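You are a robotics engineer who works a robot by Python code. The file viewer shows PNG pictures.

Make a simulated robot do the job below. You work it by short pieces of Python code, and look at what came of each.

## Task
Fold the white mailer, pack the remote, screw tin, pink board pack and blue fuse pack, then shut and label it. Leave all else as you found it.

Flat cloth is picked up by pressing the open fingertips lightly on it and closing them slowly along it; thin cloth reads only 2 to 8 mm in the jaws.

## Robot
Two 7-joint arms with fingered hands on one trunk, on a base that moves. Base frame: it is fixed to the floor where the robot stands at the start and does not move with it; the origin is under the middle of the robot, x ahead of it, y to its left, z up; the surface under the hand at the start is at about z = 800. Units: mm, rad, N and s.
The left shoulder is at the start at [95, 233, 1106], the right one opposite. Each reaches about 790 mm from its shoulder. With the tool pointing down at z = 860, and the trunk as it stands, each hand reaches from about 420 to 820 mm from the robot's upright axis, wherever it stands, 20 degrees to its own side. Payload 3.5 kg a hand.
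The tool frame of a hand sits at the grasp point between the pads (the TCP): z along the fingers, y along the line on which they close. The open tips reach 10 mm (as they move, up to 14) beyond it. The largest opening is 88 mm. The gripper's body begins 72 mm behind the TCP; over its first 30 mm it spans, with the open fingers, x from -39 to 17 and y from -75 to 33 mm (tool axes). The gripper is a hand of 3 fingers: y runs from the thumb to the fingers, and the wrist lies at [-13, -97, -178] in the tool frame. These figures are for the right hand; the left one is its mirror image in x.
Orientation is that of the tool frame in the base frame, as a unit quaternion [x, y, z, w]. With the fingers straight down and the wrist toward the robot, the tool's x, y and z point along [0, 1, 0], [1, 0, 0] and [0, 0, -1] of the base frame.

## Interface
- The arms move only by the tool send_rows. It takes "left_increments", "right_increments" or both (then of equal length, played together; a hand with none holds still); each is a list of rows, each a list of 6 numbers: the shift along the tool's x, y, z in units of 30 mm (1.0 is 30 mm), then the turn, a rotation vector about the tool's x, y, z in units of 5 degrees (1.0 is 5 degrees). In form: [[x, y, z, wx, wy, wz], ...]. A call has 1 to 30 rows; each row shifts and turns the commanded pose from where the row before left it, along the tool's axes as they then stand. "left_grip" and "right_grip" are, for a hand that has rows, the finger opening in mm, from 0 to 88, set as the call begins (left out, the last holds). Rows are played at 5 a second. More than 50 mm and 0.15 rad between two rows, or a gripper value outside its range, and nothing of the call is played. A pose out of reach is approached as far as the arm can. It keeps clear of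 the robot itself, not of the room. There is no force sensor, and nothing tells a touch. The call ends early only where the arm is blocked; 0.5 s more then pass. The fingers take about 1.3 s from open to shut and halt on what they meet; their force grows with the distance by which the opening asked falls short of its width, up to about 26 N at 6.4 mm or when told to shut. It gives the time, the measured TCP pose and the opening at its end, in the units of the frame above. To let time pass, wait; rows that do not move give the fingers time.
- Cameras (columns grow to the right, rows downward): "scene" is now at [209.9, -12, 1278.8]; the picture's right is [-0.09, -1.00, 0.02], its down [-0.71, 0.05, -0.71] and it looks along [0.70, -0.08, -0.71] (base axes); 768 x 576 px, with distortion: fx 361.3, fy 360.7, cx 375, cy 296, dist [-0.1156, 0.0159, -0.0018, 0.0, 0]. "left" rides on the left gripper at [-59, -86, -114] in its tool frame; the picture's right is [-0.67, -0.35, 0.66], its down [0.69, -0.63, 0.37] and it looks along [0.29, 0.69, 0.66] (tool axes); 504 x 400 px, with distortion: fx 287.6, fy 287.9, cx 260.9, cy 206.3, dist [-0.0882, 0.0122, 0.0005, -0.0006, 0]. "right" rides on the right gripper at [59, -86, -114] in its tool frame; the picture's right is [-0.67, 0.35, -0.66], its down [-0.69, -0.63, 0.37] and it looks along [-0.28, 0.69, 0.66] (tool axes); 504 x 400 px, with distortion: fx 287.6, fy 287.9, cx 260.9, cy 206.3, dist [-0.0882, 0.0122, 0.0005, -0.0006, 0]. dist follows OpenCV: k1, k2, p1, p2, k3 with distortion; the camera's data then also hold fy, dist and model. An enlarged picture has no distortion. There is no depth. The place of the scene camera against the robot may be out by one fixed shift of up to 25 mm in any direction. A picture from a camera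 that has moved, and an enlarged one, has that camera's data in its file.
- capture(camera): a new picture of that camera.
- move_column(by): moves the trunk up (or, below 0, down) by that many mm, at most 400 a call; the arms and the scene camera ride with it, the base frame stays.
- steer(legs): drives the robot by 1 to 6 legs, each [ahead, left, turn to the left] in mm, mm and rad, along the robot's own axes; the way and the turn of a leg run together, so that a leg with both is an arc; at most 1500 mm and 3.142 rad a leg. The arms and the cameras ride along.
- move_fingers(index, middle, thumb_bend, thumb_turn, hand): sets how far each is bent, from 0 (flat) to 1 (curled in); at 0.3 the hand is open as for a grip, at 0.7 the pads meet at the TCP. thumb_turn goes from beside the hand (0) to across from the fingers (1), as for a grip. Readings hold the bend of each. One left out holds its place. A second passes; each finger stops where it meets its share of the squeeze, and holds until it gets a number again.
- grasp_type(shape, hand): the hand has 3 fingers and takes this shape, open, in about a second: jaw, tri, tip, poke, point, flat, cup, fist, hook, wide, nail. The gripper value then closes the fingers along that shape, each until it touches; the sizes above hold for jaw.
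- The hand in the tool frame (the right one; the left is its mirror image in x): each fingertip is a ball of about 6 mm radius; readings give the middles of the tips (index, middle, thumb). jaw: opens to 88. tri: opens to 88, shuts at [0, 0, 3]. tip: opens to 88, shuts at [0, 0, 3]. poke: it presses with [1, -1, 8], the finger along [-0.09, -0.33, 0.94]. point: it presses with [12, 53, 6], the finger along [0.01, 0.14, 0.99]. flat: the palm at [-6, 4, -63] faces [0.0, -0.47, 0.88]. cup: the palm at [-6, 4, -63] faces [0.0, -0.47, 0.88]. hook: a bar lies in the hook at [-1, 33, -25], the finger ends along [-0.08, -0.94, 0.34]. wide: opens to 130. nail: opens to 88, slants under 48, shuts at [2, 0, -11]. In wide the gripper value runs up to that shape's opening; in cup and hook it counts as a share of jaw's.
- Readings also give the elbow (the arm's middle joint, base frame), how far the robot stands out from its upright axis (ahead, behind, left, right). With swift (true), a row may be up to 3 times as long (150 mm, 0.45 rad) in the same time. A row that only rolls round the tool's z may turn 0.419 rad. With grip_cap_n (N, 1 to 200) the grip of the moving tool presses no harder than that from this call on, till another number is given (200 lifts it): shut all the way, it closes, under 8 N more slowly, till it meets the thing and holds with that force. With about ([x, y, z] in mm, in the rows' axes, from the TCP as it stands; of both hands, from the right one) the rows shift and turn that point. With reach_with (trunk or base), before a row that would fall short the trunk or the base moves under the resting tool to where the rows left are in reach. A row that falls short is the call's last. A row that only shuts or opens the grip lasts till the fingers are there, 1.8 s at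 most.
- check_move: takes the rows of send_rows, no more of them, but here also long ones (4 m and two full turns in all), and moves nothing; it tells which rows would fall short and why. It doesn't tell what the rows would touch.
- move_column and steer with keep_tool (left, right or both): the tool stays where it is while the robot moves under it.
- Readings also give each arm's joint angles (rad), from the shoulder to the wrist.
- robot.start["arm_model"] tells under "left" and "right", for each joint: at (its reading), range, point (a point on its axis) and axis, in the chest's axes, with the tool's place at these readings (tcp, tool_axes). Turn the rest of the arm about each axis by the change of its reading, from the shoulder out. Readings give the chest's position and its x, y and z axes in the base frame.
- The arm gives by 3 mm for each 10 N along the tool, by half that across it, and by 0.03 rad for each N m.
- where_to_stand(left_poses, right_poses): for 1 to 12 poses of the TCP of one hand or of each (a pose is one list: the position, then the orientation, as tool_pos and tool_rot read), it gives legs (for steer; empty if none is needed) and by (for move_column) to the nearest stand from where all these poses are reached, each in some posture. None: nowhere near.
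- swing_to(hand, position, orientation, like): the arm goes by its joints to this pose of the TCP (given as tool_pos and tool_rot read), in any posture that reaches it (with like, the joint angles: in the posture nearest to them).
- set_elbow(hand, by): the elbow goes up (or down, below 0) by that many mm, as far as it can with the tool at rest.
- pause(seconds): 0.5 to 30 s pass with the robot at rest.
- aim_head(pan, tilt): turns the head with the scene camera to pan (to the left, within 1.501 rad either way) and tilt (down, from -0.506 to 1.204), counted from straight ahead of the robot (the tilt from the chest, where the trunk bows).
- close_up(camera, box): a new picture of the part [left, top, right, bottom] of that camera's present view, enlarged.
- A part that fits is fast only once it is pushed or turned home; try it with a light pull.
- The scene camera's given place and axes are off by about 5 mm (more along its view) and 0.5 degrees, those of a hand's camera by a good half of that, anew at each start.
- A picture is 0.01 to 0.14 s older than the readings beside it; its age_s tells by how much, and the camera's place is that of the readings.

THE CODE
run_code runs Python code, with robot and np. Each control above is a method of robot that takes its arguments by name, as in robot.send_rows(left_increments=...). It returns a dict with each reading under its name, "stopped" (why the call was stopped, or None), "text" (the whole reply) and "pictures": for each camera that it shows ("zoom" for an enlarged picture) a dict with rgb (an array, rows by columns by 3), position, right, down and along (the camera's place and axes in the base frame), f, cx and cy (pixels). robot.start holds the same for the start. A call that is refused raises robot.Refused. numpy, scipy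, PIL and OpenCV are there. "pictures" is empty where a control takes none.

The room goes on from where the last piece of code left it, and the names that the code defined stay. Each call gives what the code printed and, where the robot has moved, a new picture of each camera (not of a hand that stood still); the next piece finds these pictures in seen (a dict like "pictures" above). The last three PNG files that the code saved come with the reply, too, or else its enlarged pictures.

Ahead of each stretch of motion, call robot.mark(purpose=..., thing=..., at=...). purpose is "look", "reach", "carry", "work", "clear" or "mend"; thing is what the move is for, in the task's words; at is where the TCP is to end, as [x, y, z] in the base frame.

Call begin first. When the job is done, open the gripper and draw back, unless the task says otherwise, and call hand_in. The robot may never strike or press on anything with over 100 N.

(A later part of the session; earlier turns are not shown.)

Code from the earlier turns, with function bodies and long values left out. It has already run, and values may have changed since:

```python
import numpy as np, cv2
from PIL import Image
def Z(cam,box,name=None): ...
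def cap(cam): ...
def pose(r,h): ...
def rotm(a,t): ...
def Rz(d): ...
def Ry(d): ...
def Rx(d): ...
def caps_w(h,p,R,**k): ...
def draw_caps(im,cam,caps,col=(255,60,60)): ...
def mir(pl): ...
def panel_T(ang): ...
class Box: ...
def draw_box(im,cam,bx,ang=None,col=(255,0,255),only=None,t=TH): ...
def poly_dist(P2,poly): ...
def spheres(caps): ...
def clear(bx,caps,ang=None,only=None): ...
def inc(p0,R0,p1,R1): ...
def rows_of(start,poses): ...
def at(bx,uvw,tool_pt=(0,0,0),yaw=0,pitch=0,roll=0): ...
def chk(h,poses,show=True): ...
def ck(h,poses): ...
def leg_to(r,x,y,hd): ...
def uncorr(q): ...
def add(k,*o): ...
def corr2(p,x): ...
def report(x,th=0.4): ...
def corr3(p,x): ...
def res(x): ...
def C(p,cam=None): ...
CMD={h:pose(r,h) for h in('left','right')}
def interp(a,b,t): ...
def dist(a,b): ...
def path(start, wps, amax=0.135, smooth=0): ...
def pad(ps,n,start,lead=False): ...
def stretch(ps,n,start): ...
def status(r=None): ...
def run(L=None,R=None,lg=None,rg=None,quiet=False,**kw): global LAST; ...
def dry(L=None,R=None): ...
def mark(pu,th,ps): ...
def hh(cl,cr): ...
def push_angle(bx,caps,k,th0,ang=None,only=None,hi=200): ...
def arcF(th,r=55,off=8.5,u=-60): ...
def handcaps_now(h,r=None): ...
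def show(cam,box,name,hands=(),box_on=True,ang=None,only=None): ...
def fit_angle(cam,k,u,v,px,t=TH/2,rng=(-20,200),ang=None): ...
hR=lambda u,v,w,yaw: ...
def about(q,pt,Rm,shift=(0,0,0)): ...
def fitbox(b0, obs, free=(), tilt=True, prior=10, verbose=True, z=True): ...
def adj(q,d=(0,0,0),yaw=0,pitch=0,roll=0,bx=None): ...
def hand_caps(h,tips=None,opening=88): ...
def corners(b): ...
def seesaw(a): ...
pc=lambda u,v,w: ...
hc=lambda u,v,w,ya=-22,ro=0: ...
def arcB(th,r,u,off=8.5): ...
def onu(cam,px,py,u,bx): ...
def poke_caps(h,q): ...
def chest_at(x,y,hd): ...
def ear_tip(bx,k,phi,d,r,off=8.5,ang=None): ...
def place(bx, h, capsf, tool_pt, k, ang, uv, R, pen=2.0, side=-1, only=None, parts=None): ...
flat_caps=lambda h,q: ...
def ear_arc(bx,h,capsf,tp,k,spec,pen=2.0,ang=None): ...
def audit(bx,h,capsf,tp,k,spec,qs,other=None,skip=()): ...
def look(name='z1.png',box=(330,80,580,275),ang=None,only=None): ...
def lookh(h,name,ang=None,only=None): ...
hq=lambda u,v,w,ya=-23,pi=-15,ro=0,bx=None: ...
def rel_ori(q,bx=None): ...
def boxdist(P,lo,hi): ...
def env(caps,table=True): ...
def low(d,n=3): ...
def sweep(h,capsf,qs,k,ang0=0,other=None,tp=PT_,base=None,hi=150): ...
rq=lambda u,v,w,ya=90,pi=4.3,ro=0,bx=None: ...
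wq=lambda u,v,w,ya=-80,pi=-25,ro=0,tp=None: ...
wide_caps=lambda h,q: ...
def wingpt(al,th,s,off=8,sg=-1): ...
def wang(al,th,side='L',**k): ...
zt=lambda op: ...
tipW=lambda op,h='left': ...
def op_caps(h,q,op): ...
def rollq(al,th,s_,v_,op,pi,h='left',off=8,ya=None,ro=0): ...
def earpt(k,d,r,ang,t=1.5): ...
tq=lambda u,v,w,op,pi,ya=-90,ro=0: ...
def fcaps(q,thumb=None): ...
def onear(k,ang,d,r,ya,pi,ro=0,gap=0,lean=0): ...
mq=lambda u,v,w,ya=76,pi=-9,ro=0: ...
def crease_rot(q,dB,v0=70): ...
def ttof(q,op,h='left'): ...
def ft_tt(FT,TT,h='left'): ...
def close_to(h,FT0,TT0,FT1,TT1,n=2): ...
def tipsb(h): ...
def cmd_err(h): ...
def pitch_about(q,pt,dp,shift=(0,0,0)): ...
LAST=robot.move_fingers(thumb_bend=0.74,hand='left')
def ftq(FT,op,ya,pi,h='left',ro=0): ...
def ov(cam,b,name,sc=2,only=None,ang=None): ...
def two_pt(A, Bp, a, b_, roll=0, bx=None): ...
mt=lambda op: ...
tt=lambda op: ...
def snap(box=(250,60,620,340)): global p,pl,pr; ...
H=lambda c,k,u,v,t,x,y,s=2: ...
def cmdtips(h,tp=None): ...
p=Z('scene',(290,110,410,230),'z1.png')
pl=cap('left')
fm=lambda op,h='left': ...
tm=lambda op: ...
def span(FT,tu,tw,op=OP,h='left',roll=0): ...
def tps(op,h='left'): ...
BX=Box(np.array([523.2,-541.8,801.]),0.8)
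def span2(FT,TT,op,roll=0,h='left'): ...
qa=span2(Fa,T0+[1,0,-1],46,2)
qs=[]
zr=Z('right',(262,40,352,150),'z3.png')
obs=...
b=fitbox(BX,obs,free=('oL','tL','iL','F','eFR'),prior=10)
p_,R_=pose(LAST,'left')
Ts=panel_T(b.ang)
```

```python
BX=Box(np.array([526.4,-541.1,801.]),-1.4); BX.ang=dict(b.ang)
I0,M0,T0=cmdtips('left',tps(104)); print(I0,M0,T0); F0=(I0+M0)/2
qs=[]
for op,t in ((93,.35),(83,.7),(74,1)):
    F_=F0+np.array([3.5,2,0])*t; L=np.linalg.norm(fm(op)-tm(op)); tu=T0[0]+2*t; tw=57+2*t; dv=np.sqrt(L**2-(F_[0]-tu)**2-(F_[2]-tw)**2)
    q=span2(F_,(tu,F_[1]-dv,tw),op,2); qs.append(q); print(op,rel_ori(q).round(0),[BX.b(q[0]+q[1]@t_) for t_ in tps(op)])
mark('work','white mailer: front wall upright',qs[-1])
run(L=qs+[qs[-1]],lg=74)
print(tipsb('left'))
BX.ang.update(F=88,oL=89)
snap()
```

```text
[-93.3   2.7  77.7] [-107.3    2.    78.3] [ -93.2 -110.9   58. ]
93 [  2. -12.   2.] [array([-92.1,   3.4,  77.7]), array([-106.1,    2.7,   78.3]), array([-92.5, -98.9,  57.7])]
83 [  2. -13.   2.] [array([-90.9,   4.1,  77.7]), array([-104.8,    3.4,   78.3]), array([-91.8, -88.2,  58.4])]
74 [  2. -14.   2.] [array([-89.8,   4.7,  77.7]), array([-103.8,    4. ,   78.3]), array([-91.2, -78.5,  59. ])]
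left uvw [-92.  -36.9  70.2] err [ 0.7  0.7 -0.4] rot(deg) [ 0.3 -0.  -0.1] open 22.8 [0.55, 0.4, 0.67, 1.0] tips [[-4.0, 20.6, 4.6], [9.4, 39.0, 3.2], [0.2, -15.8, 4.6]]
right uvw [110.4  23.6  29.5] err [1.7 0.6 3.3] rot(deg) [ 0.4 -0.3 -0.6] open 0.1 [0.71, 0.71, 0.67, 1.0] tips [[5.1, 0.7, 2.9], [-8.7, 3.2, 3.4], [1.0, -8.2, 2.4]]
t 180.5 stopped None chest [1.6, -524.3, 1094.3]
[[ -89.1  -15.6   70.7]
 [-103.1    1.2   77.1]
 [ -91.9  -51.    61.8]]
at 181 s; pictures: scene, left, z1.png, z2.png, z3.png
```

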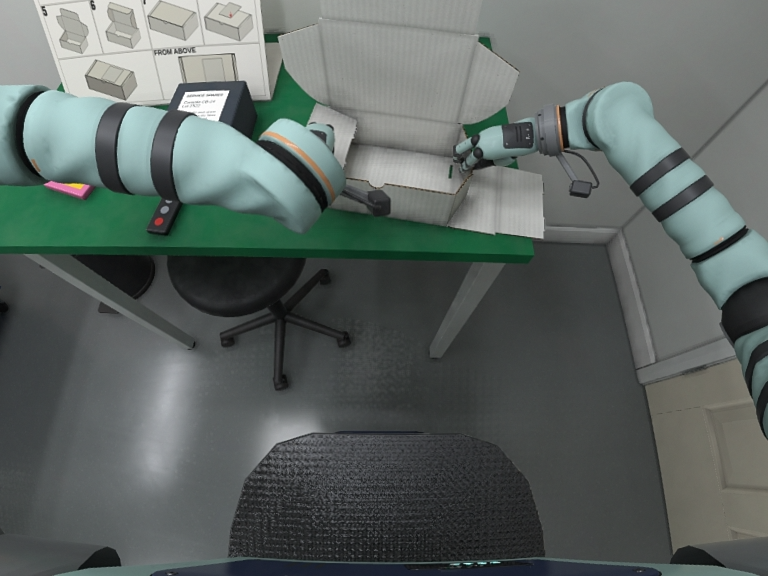

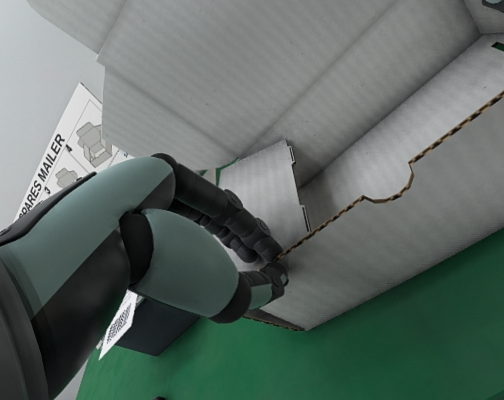

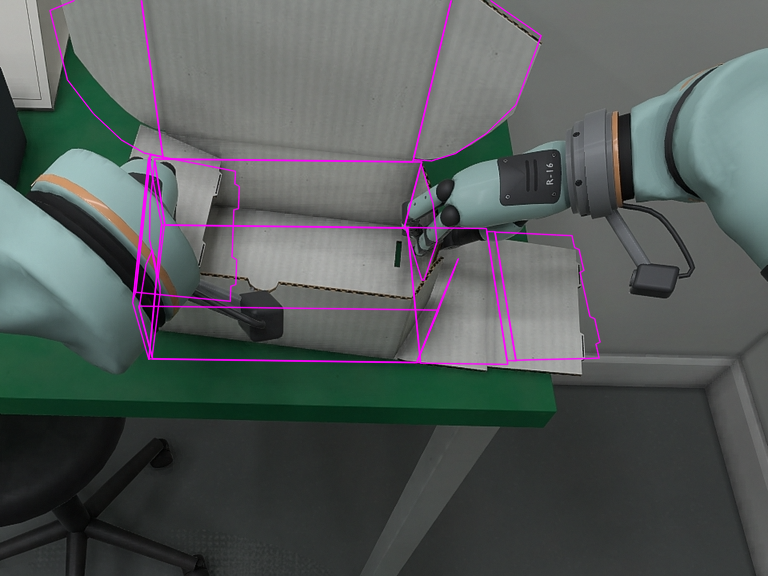

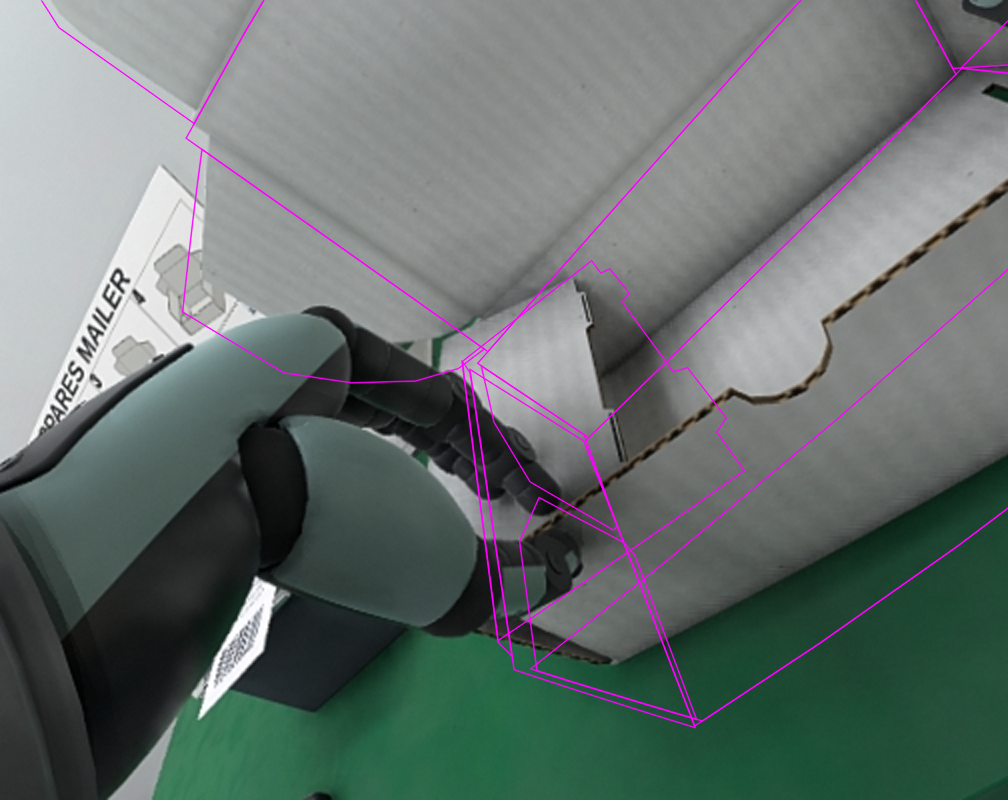

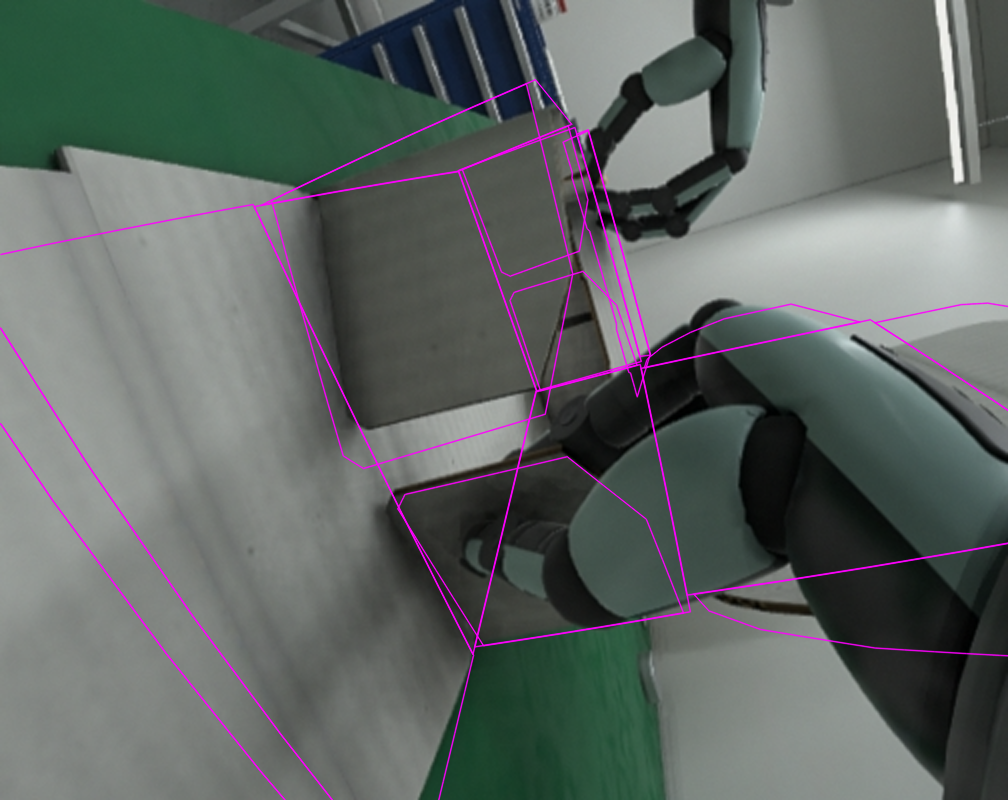

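```python
p=Z('scene',(250,60,620,340)); pl=cap('left'); pr=cap('right')
def raw(*items):
    for i,(c,sc) in enumerate(items): Image.fromarray(cv2.resize(c['rgb'],None,fx=sc,fy=sc,interpolation=cv2.INTER_CUBIC)).save('z%d.png'%(i+1))
raw((p,2),(pl,2),(pr,2))
```

```text
at 182 s; pictures: z1.png, z2.png, z3.png
```

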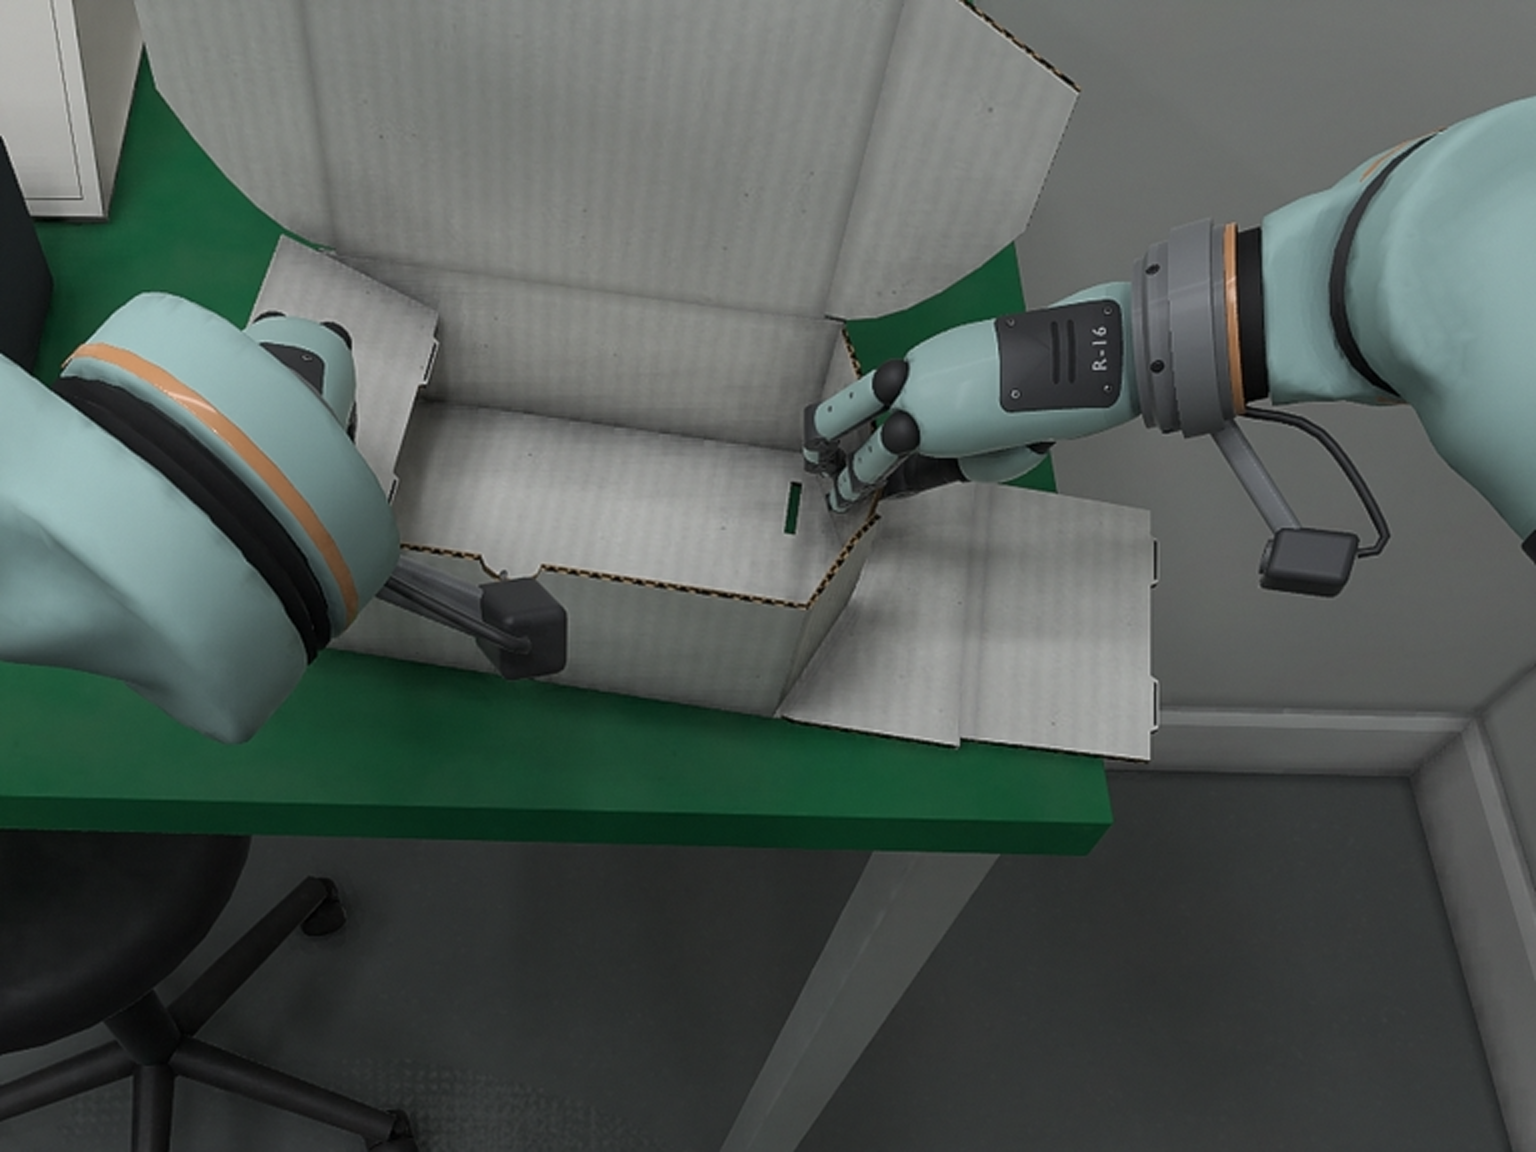

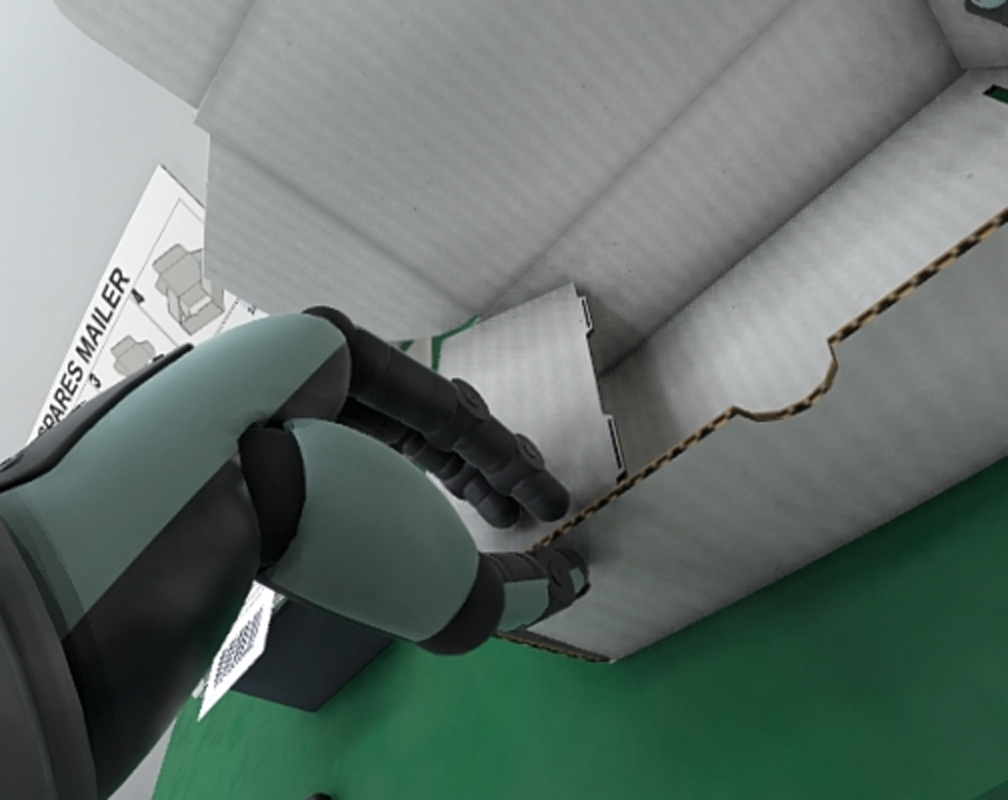

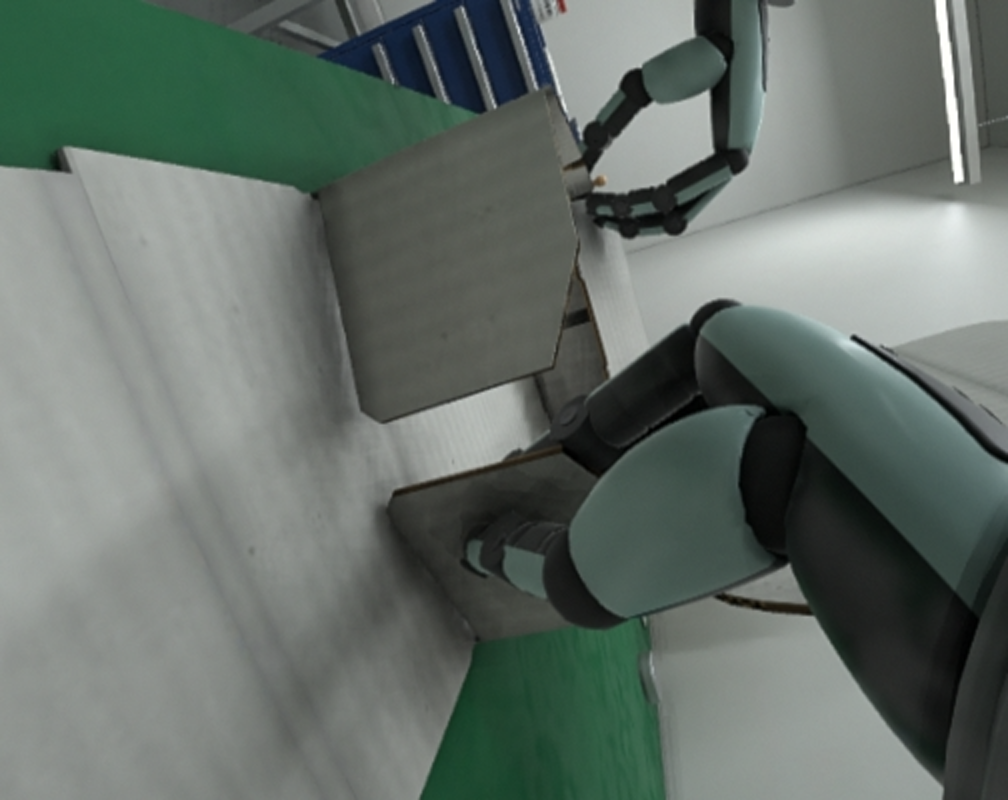

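```python
def reread():
    global LAST
    r=robot.check_move(left_increments=[[0,0,0,0,0,0]])
    if 'left_tool_pos' in r: LAST={**LAST,**{k:v for k,v in r.items() if k not in('text','pictures')}}
    else: print(list(r))
    return r
r=reread(); print(r['text'][:1500]); status()
```

```text
['stopped', 'text', 'every row is in reach', 'left fingertips at the last pose, as now bent (base frame)', 'pictures']
every row is in reach
left fingertips at the last pose, as now bent (base frame): [[500.0, -452.0, 869.0], [509.0, -438.0, 872.0], [480.0, -446.0, 865.0]]
left uvw [-92.  -36.9  70.2] err [ 0.7  0.7 -0.4] rot(deg) [ 0.3 -0.  -0.1] open 22.8 [0.55, 0.4, 0.67, 1.0] tips [[-4.0, 20.6, 4.6], [9.4, 39.0, 3.2], [0.2, -15.8, 4.6]]
right uvw [110.4  23.6  29.5] err [1.7 0.6 3.3] rot(deg) [ 0.4 -0.3 -0.6] open 0.1 [0.71, 0.71, 0.67, 1.0] tips [[5.1, 0.7, 2.9], [-8.7, 3.2, 3.4], [1.0, -8.2, 2.4]]
t 180.5 stopped None chest [1.6, -524.3, 1094.3]
at 182 s; pictures: scene, left
```

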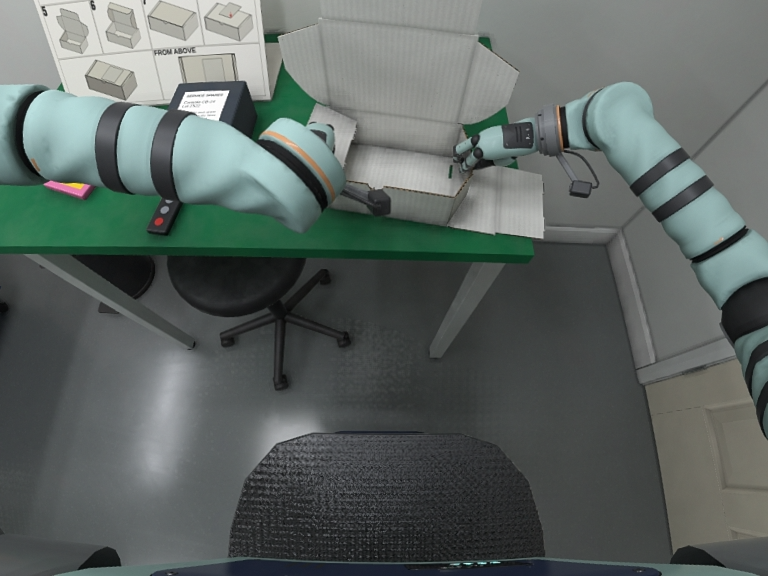

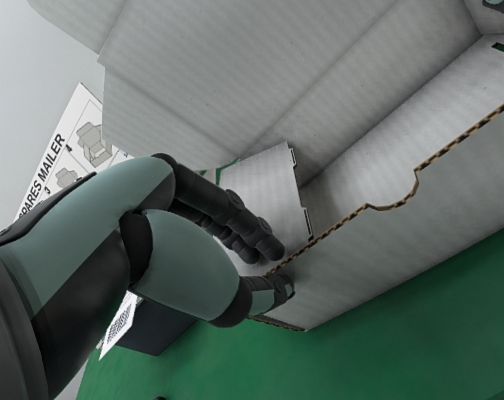

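```python
obs=[H(p,'iL',-250.5,63.5,0,437,308),H(p,'iL',-184,66.5,0,283,235),H(p,'iL',-254,48,0,438,344),H(p,'iL',-254,25,0,427,384),H(p,'iL',-254,-25,0,398,479),H(p,'F',105,-138,1.5,809,607),H(p,'eFR',170.3,-120.5,1.5,878,516),
H(p,'base',102,51,3,796,483),H(p,'base',102,22.3,3,789,534),H(p,'iR',251.6,-63.3,1.5,1150,759),H(p,'iR',251.6,63.3,1.5,1150,511),H(p,'oR',178.8,-70.3,1.5,959,747),H(p,'base',106,-70,0,779,717),H(p,'lid',-98,138,3,334,254),
H(pl,'iL',-250.5,63.5,0,574,282),H(pl,'iL',-254,48,0,584,296),H(pl,'iL',-254,25,0,592,328),H(pl,'iL',-254,-25,0,615,417),H(pl,'iL',-254,-48,0,624,468),H(pl,'oL',-108,-70.5,1.5,611,661),H(pl,'base',102,51,3,989,91)]
b0=Box(np.array([540,-532,801.]),-10); b0.ang={**BX.ang,'F':90,'oL':78,'tL':40,'iL':85}
b=fitbox(b0,obs,free=('oL','tL','iL','F','eFR'),prior=15)
TIPS=np.array(r['left fingertips at the last pose, as now bent (base frame)']); print([b.b(t) for t in TIPS])
ov(p,b,'z1.png',1); ov(pl,b,'z2.png'); ov(pr,b,'z3.png')
Ts=panel_T(b.ang); print([Ts['iL'][0]@[u,0,1.5]+Ts['iL'][1] for u in (-184,-204,-250)])
```

```text
o [ 545.8 -531.3  802.1] rel [-1.7  5.5  1.1] hd -10.9 tilt [ 0.2  0.1 -0. ] {'F': 89.7, 'eBR': 80.8, 'B': 89.5, 'lid': -2.8, 'dR': 22.0, 'eBL': 89.0, 'eFR': 68.7, 'oR': 0.0, 'eFL': 92.0, 'oL': 78.9, 'tL': 33.7, 'iL': 89.7}
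res [4.2 1.4 1.9 2.6 2.6 0.1 0.6 0.8 0.7 0.5 0.9 0.9 1.8 1.7 1.4 0.7 1.2 2.7 1.9 3.8 8.1]
[array([-69.3, -59.6,  67. ]), array([-84.8, -53.4,  70. ]), array([-71.4, -80.4,  63.1])]
[array([-118.6,    0. ,   75.7]), array([-100.1,    0. ,   68.1]), array([-57.5,   0. ,  50.6])]
at 182 s; pictures: z1.png, z2.png, z3.png
```

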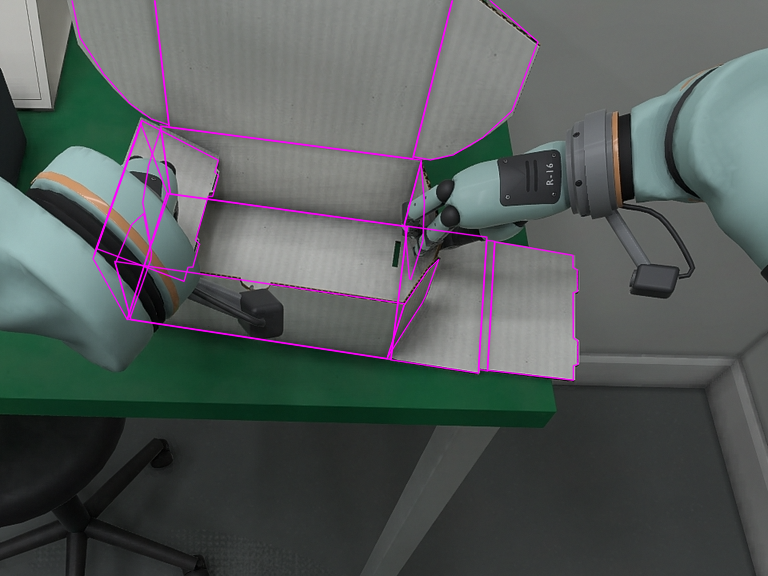

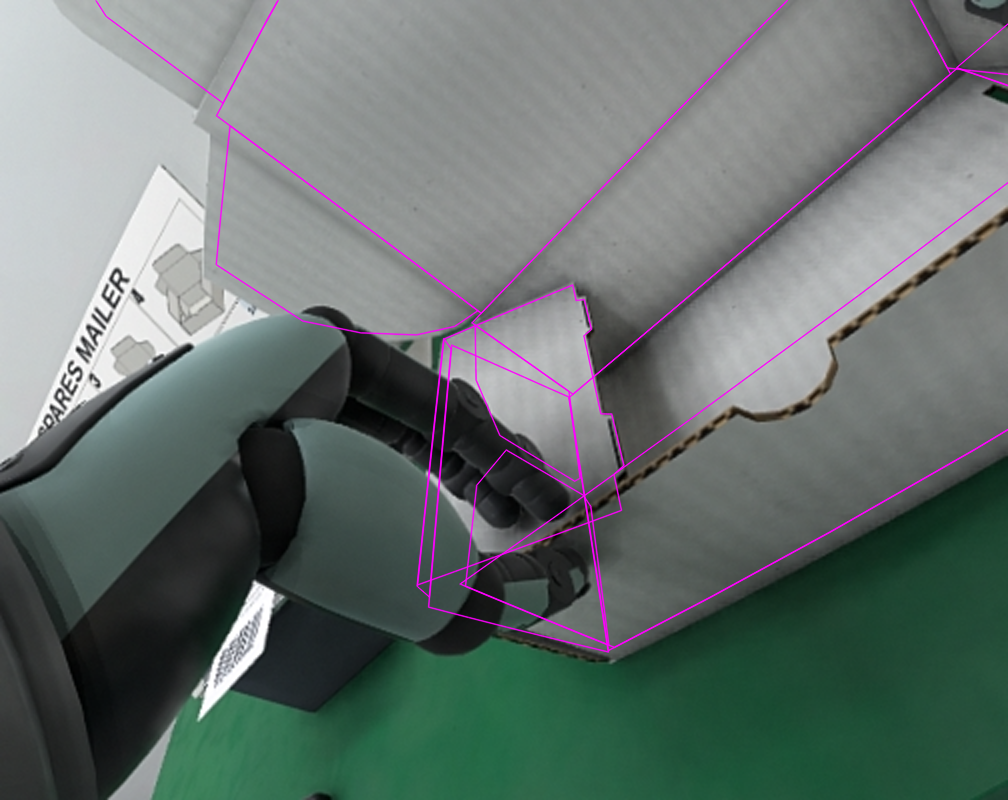

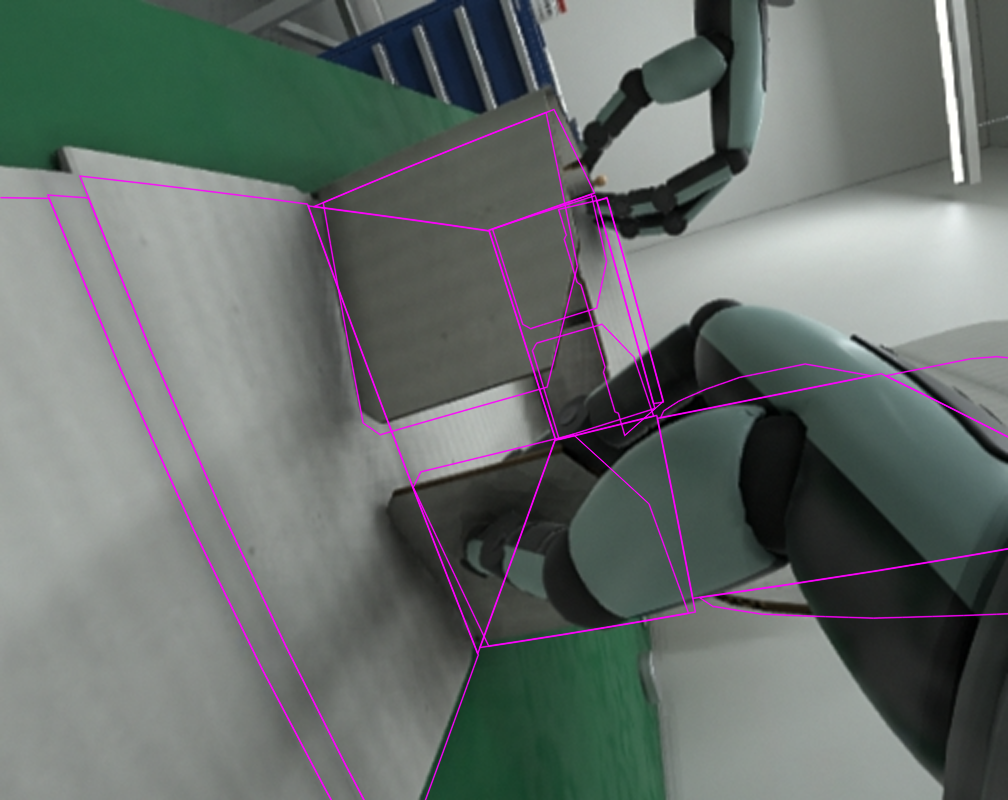

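```python
BX=Box(np.array([545.6,-531.4,801.]),-10.9); BX.ang=dict(b.ang); BX.ang.update(eFL=90,eBL=90,eBR=69)
def turned(bx,piv,da):
    P=bx.w(*piv); n=Box(P+Rz(da)@(bx.o-P),bx.hd+da); n.ang=dict(bx.ang); return n
def carry(q,b0,b1): M=b1.R@b0.R.T; return (b1.o+M@(q[0]-b0.o),M@q[1])
print(rel_ori(CMD['left']),BX.b(CMD['left'][0]))
qs=[]
for t in (0.25,0.5,0.75,1):
    B1=turned(BX,(105,70,0),8*t); q=carry(adj(CMD['left'],(0,0,-2*min(1,2*t)),yaw=-10*t),BX,B1); qs.append(q)
print(rel_ori(qs[-1],B1),B1.b(qs[-1][0]),B1.o,B1.hd); dry(L=qs)
```

```text
[ 11.8 -14.    2.4] [-72.1 -69.4  70.6]
[  1.8 -14.    2.4] [-72.1 -69.4  68.6] [ 529.9 -539.3  801. ] -2.9000000000000004
4 rows; ['every row is in reach']
at 182 s; pictures: scene
```

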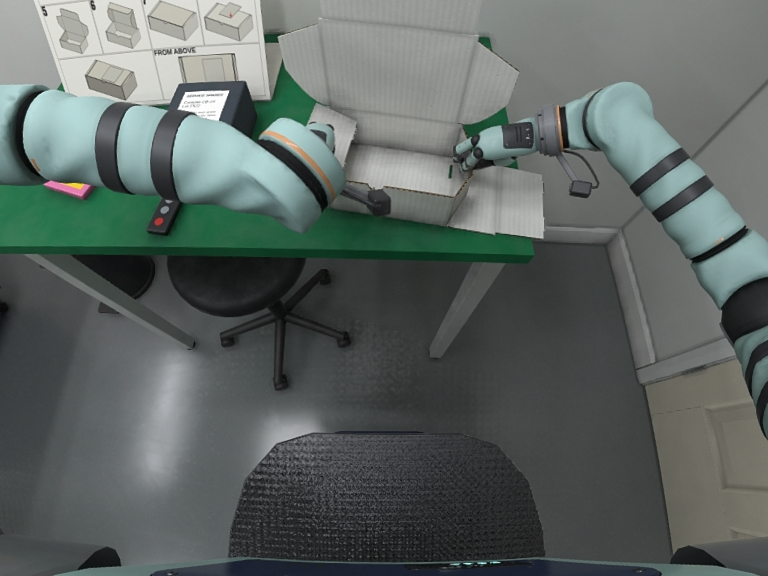

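```python
q=adj(CMD['left'],(0,0,-2),yaw=-4)
mark('work','white mailer: hold front wall and inner panel',q)
run(L=[q,q],lg=0)
print(tipsb('left'))
snap()
```

```text
left uvw [-72.1 -69.6  67.9] err [ 0.  -0.2 -0.7] rot(deg) [-0.1  0.2  0.1] open 5.6 [0.71, 0.7, 0.67, 1.0] tips [[-5.9, 3.7, 2.9], [9.2, 6.8, 0.9], [0.6, -4.9, 0.3]]
right uvw [118.1  24.4  29.5] err [1.6 0.8 3.3] rot(deg) [ 0.5 -0.3 -0.6] open 0.1 [0.71, 0.71, 0.67, 1.0] tips [[5.1, 0.7, 2.9], [-8.7, 3.2, 3.4], [1.0, -8.2, 2.4]]
t 183.0 stopped None chest [1.9, -524.2, 1094.4]
[[-67.  -64.5  65.7]
 [-82.2 -64.2  69.1]
 [-72.1 -74.3  66.5]]
at 183 s; pictures: scene, left, z1.png, z2.png, z3.png
```

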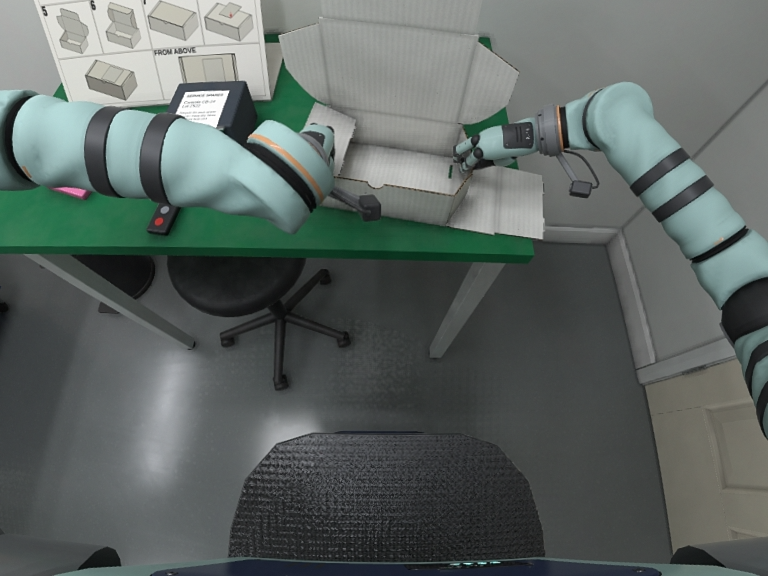

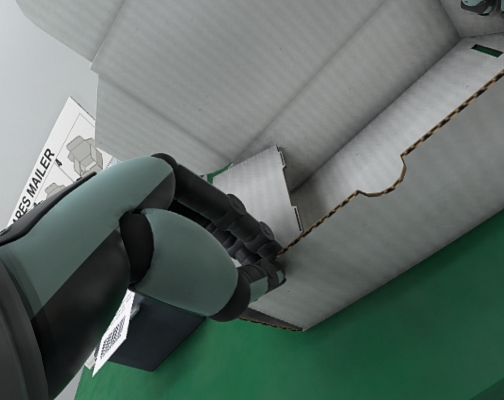

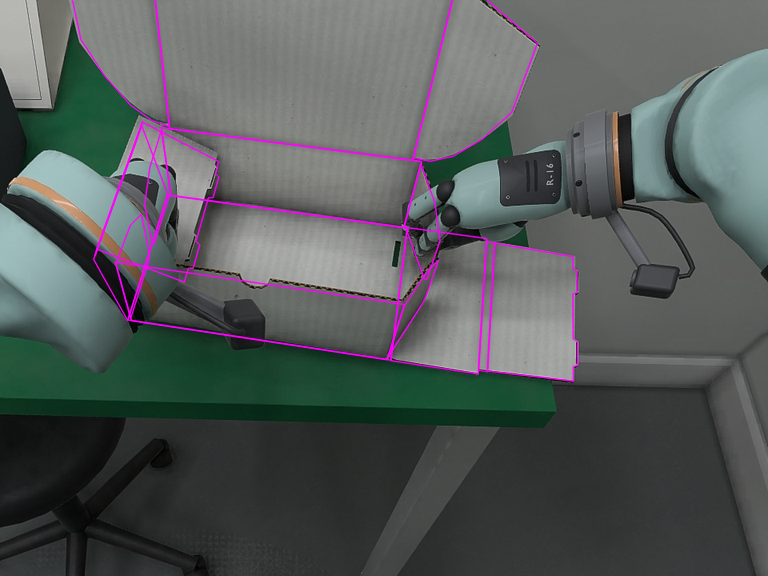

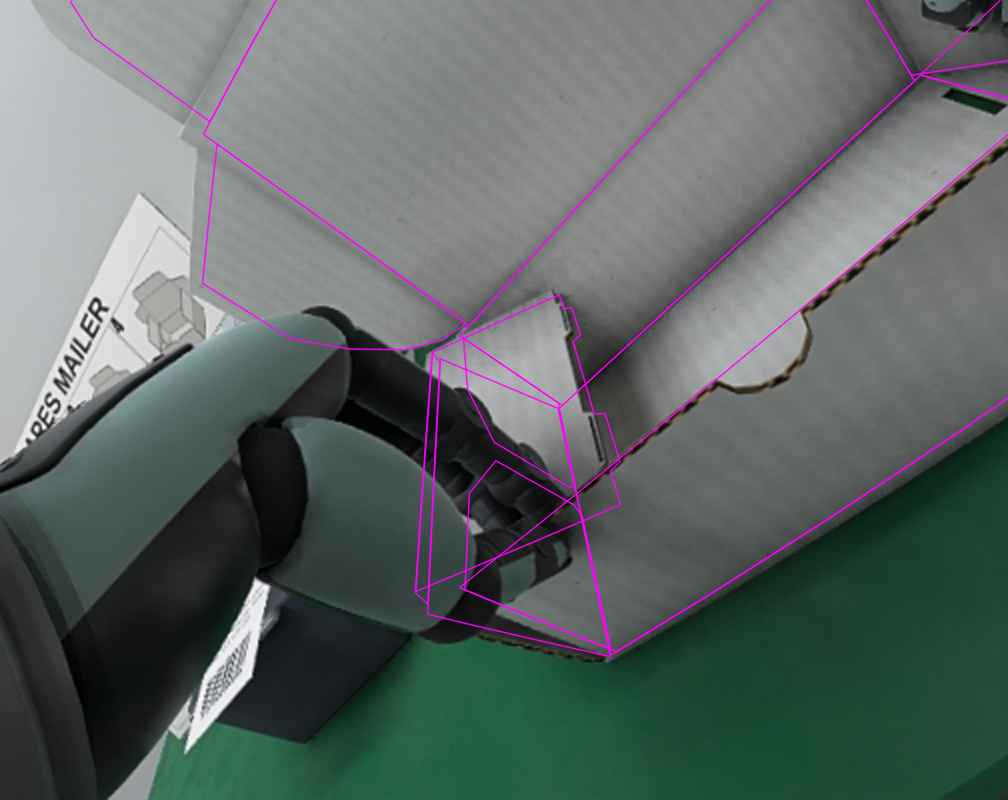

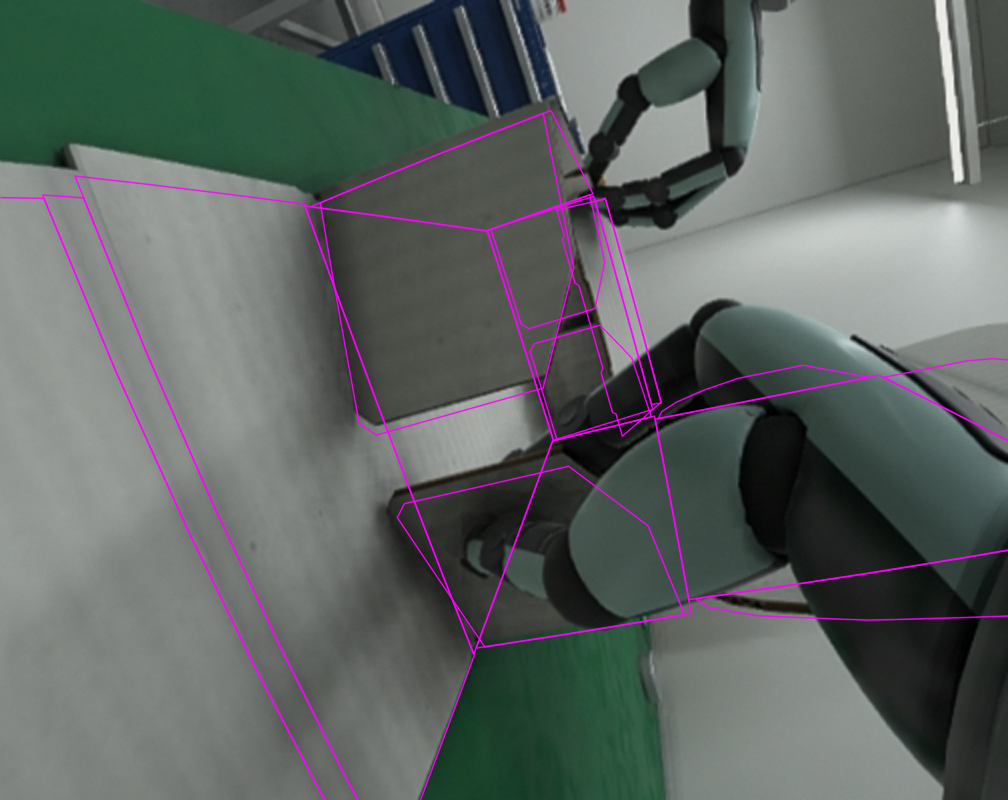

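```python
BX.ang.update(F=90,oL=78.5,tL=34,iL=90,lid=-3,dL=BX.ang.get('dL',0))
print(rel_ori(CMD['right']),BX.b(CMD['right'][0]))
def rsp(T,F,op=40,roll=-12,v=16):
    q=two_pt((T[0],v,T[1]),(F[0],v,F[1]),tm(op),fm(op,'right'),0)
    return (lambda M,P:(P+M@(q[0]-P),M@q[1]))(rotm(BX.R[:,0],np.radians(-roll)),BX.w(-100,v,45))
def wallang(al,ga,tl=34): return {**BX.ang,'oL':al,'tL':tl,'iL':ga-al-tl}
cL_=caps_w('left',*pose(LAST,'left'),tips=LAST['left_fingertips'])
C0=rsp((-88,104),(-134.5,83)); C05=rsp((-85,80),(-131.5,59)); C1=rsp((-78,68),(-124.5,47)); C2=rsp((-72,56.5),(-121.2,43)); C3=rsp((-68.5,44.5),(-118.8,38))
for q,A in ((C0,BX.ang),(C05,BX.ang),(C1,BX.ang),(C2,wallang(83,212)),(C3,wallang(86,224))):
    c=caps_w('right',*q,tips=tps(40,'right')); print(rel_ori(q).round(0),[BX.b(q[0]+q[1]@t) for t in tps(40,'right')],'\n    ',low(clear(BX,c,A),5),hh(cL_,c),low(env(c),1))
R0=CMD['right']; R1=adj(R0,(-2,-6,62)); R2=interp(R1,C0,0.5); R2=adj(R2,(0,0,12))
PR=path(R0,[(R1,22),(R2,40),(C0,40),(C05,20),(C1,10)],smooth=1)
for q in PR:
    c=caps_w('right',*q,tips=tps(40,'right')); print(BX.b(q[0]),low(clear(BX,c),3),hh(cL_,c))
dry(R=PR+[C2,C3])
```

```text
[111.1 -19.4 -24. ] [116.5  23.6  26.2]
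[ 88.  22. -12.] [array([-134.5,    1.3,   80.7]), array([-135. ,   15. ,   83.4]), array([-88. ,   3.7, 102.7])] 
     [('tL', 8.2, 'idxtip'), ('iL', 9.7, 'idxtip'), ('oL', 9.9, 'idxtip'), ('eBL', 30.3, 'midtip'), ('eFL', 33.6, 'idxtip')] (29.2, 'wrist', 'cam') [('disp', 68.7, 'idx')]
[ 88.  22. -12.] [array([-131.5,    6.2,   57.2]), array([-132. ,   20. ,   59.9]), array([-85. ,   8.7,  79.2])] 
     [('oL', 3.9, 'idxtip'), ('tL', 6.7, 'midtip'), ('iL', 8.4, 'thumbtip'), ('eBL', 18.8, 'idxtip'), ('eFL', 21.5, 'idxtip')] (17.0, 'palm', 'cam') [('table', 50.7, 'idxtip')]
[ 88.  22. -12.] [array([-124.5,    8.7,   45.5]), array([-125. ,   22.5,   48.2]), array([-78. ,  11.2,  67.5])] 
     [('oL', -0.6, 'idxtip'), ('iL', 0.3, 'thumbtip'), ('tL', 8.8, 'mid'), ('eBL', 11.5, 'idxtip'), ('eFL', 16.1, 'idxtip')] (7.4, 'palm', 'cam') [('table', 39.0, 'idxtip')]
[ 90.  14. -12.] [array([-121.2,    9.6,   41.6]), array([-121.7,   23.3,   44.4]), array([-72. ,  13.6,  56.2])] 
     [('iL', -3.1, 'thumbtip'), ('oL', 0.2, 'idxtip'), ('eBL', 8.2, 'idxtip'), ('tL', 10.8, 'mid'), ('eFL', 14.2, 'idxtip')] (10.9, 'palm', 'cam') [('table', 35.1, 'idxtip')]
[ 91.   6. -12.] [array([-119.1,   10.6,   36.7]), array([-119.7,   24.3,   39.5]), array([-68.5,  16.1,  44.5])] 
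     [('iL', -2.6, 'thumbtip'), ('oL', 0.6, 'idxtip'), ('eBL', 6.1, 'idxtip'), ('tL', 9.9, 'idx'), ('eFL', 13.5, 'idxtip')] (22.8, 'palm', 'cam') [('table', 30.2, 'idxtip')]
[115.9  21.5  47.7] [('eBR', 7.9, 'thumbtip'), ('dR', 24.4, 'palm'), ('oR', 27.1, 'thumbtip')] (158.2, 'idx', 'idx')
[114.2  19.4  68.7] [('eBR', 5.5, 'thumbtip'), ('dR', 26.2, 'palm'), ('eFR', 32.7, 'thumb')] (155.1, 'idx', 'idx')
[102.9  17.4  85.1] [('eBR', 5.9, 'thumbtip'), ('dR', 24.9, 'thenar'), ('eFR', 35.9, 'thumbtip')] (141.4, 'palm', 'idx')
[75.4 15.3 93.7] [('dR', 18.2, 'wrist'), ('eBR', 22.9, 'thumb'), ('lid', 40.4, 'thumb')] (111.9, 'palm', 'idx')
[40.2 13.2 98.5] [('dR', 35.3, 'wrist'), ('lid', 44.5, 'thumb'), ('tuck', 46.1, 'wrist')] (77.2, 'idx', 'idx')
[  5.1  11.1 101.8] [('tuck', 43.0, 'wrist'), ('lid', 47.1, 'midtip'), ('iL', 51.4, 'idxtip')] (47.5, 'idx', 'idx')
[-30.1   9.  101.5] [('iL', 32.6, 'idxtip'), ('lid', 47.4, 'midtip'), ('tuck', 47.5, 'wrist')] (32.0, 'idx', 'idx')
[-65.3   6.9  99.2] [('iL', 14.8, 'idxtip'), ('tL', 24.7, 'idx'), ('eBL', 25.7, 'midtip')] (32.4, 'mid', 'palm')
[-94.3   5.8  93.9] [('iL', -2.8, 'idxtip'), ('tL', -1.3, 'idxtip'), ('oL', 4.9, 'idxtip')] (31.9, 'mid', 'thenar')
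[-107.7    7.    83. ] [('oL', -0.3, 'idxtip'), ('tL', -0.0, 'idxtip'), ('iL', 4.4, 'midtip')] (24.7, 'wrist', 'cam')
[-107.4    9.5   70.4] [('oL', 1.9, 'idxtip'), ('tL', 6.3, 'mid'), ('iL', 7.6, 'thumbtip')] (15.5, 'palm', 'cam')
[-102.8   11.6   60.5] [('oL', -0.6, 'idxtip'), ('iL', 0.3, 'thumbtip'), ('tL', 8.8, 'mid')] (7.4, 'palm', 'cam')
14 rows; ['every row is in reach']
at 183 s; pictures: scene
```

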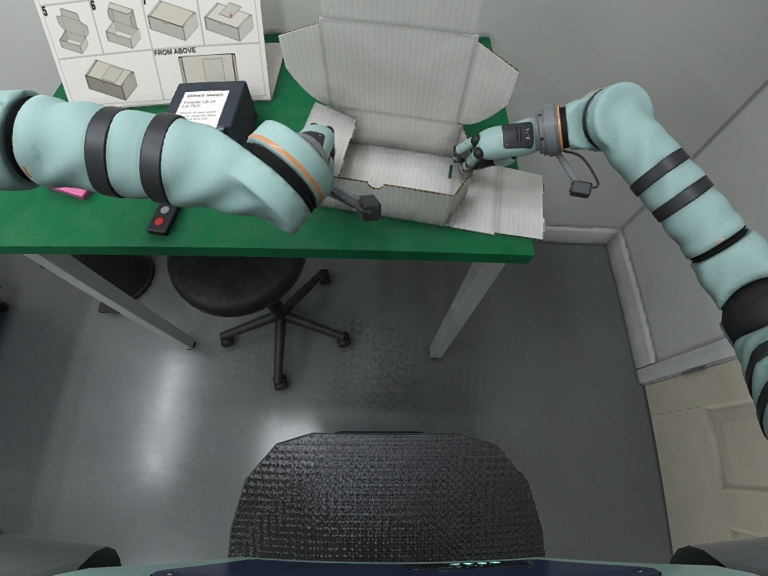

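```python
def rsp(T,F,op=40,roll=-12,v=16,yw=0):
    q=two_pt((T[0],v,T[1]),(F[0],v,F[1]),tm(op),fm(op,'right'),0)
    M=Rz(yw)@rotm(BX.R[:,0],np.radians(-roll)); P=BX.w(-100,v,45); return (P+M@(q[0]-P),M@q[1])
KP=[((-78,68),(-124.5,47)),((-72,56.5),(-121.2,43)),((-68.5,44.5),(-118.8,38)),((-80,36),(-130,44))]
for v in (20,28,36):
  for ro in (-14,-10,-6):
    for yw in (0,-8):
        a=[];c_=[]
        for T,F in KP:
            c=caps_w('right',*rsp(T,F,40,ro,v,yw),tips=tps(40,'right')); a.append(low(clear(BX,c,only=['lid','tuck','dL','dR','B']),1)[0]); c_.append(hh(cL_,c))
        print(v,ro,yw,min(a,key=lambda x:x[1]),min(c_))
```

```text
20 -14 0 ('lid', 29.6, 'wrist') (3.9, 'palm', 'cam')
20 -14 -8 ('B', 33.5, 'midtip') (-4.9, 'palm', 'cam')
20 -10 0 ('lid', 20.8, 'wrist') (13.4, 'palm', 'cam')
20 -10 -8 ('tuck', 33.5, 'wrist') (2.9, 'palm', 'cam')
20 -6 0 ('lid', 11.8, 'wrist') (21.1, 'palm', 'cam')
20 -6 -8 ('tuck', 21.2, 'wrist') (10.8, 'palm', 'cam')
28 -14 0 ('lid', 21.6, 'wrist') (6.5, 'palm', 'cam')
28 -14 -8 ('B', 26.0, 'midtip') (-2.6, 'palm', 'cam')
28 -10 0 ('lid', 12.8, 'wrist') (16.0, 'palm', 'cam')
28 -10 -8 ('tuck', 25.5, 'wrist') (5.3, 'palm', 'cam')
28 -6 0 ('lid', 3.9, 'wrist') (23.5, 'palm', 'cam')
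28 -6 -8 ('tuck', 13.2, 'wrist') (13.3, 'palm', 'cam')
36 -14 0 ('lid', 13.6, 'wrist') (9.1, 'palm', 'cam')
36 -14 -8 ('B', 18.9, 'midtip') (-0.2, 'palm', 'cam')
36 -10 0 ('lid', 4.8, 'wrist') (18.6, 'palm', 'cam')
36 -10 -8 ('tuck', 17.5, 'wrist') (7.8, 'palm', 'cam')
36 -6 0 ('lid', -4.1, 'wrist') (26.2, 'palm', 'cam')
36 -6 -8 ('tuck', 5.2, 'wrist') (15.9, 'palm', 'cam')
at 183 s; pictures: none, as the robot has not moved
```

```python
RS=lambda T,F,op=40: rsp(T,F,op,-7.5,16,0)
C0=RS((-88,112),(-135,93)); C05=RS((-86,80),(-132.5,59)); C1=RS((-78,68),(-124.5,47)); C2=RS((-72,56.5),(-121.2,43)); C3=RS((-68.5,44.5),(-118.8,38))
R0=CMD['right']; R1=adj(R0,(-2,-6,62))
mark('clear','white mailer: back-right ear',R1)
run(R=[R0]+path(R0,[(R1,22)]),rg=40)
snap()
```

```text
left uvw [-71.9 -69.6  68.4] err [ 0.2 -0.2 -0.2] rot(deg) [-0.1  0.2  0.1] open 3.4 [0.71, 0.7, 0.68, 1.0] tips [[-5.9, 3.7, 2.9], [9.4, 6.9, 2.1], [-0.1, -5.6, 0.6]]
right uvw [113.3  18.2  88.3] err [-1.2  0.5  0.1] rot(deg) [ 0.2 -0.2 -0.3] open 40.4 [0.52, 0.52, 0.51, 1.0] tips [[5.7, 26.5, 2.6], [-9.1, 26.0, 2.8], [-0.1, -27.0, 2.4]]
t 186.1 stopped None chest [2.0, -524.3, 1094.4]
at 186 s; pictures: scene, right, z1.png, z2.png, z3.png
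```

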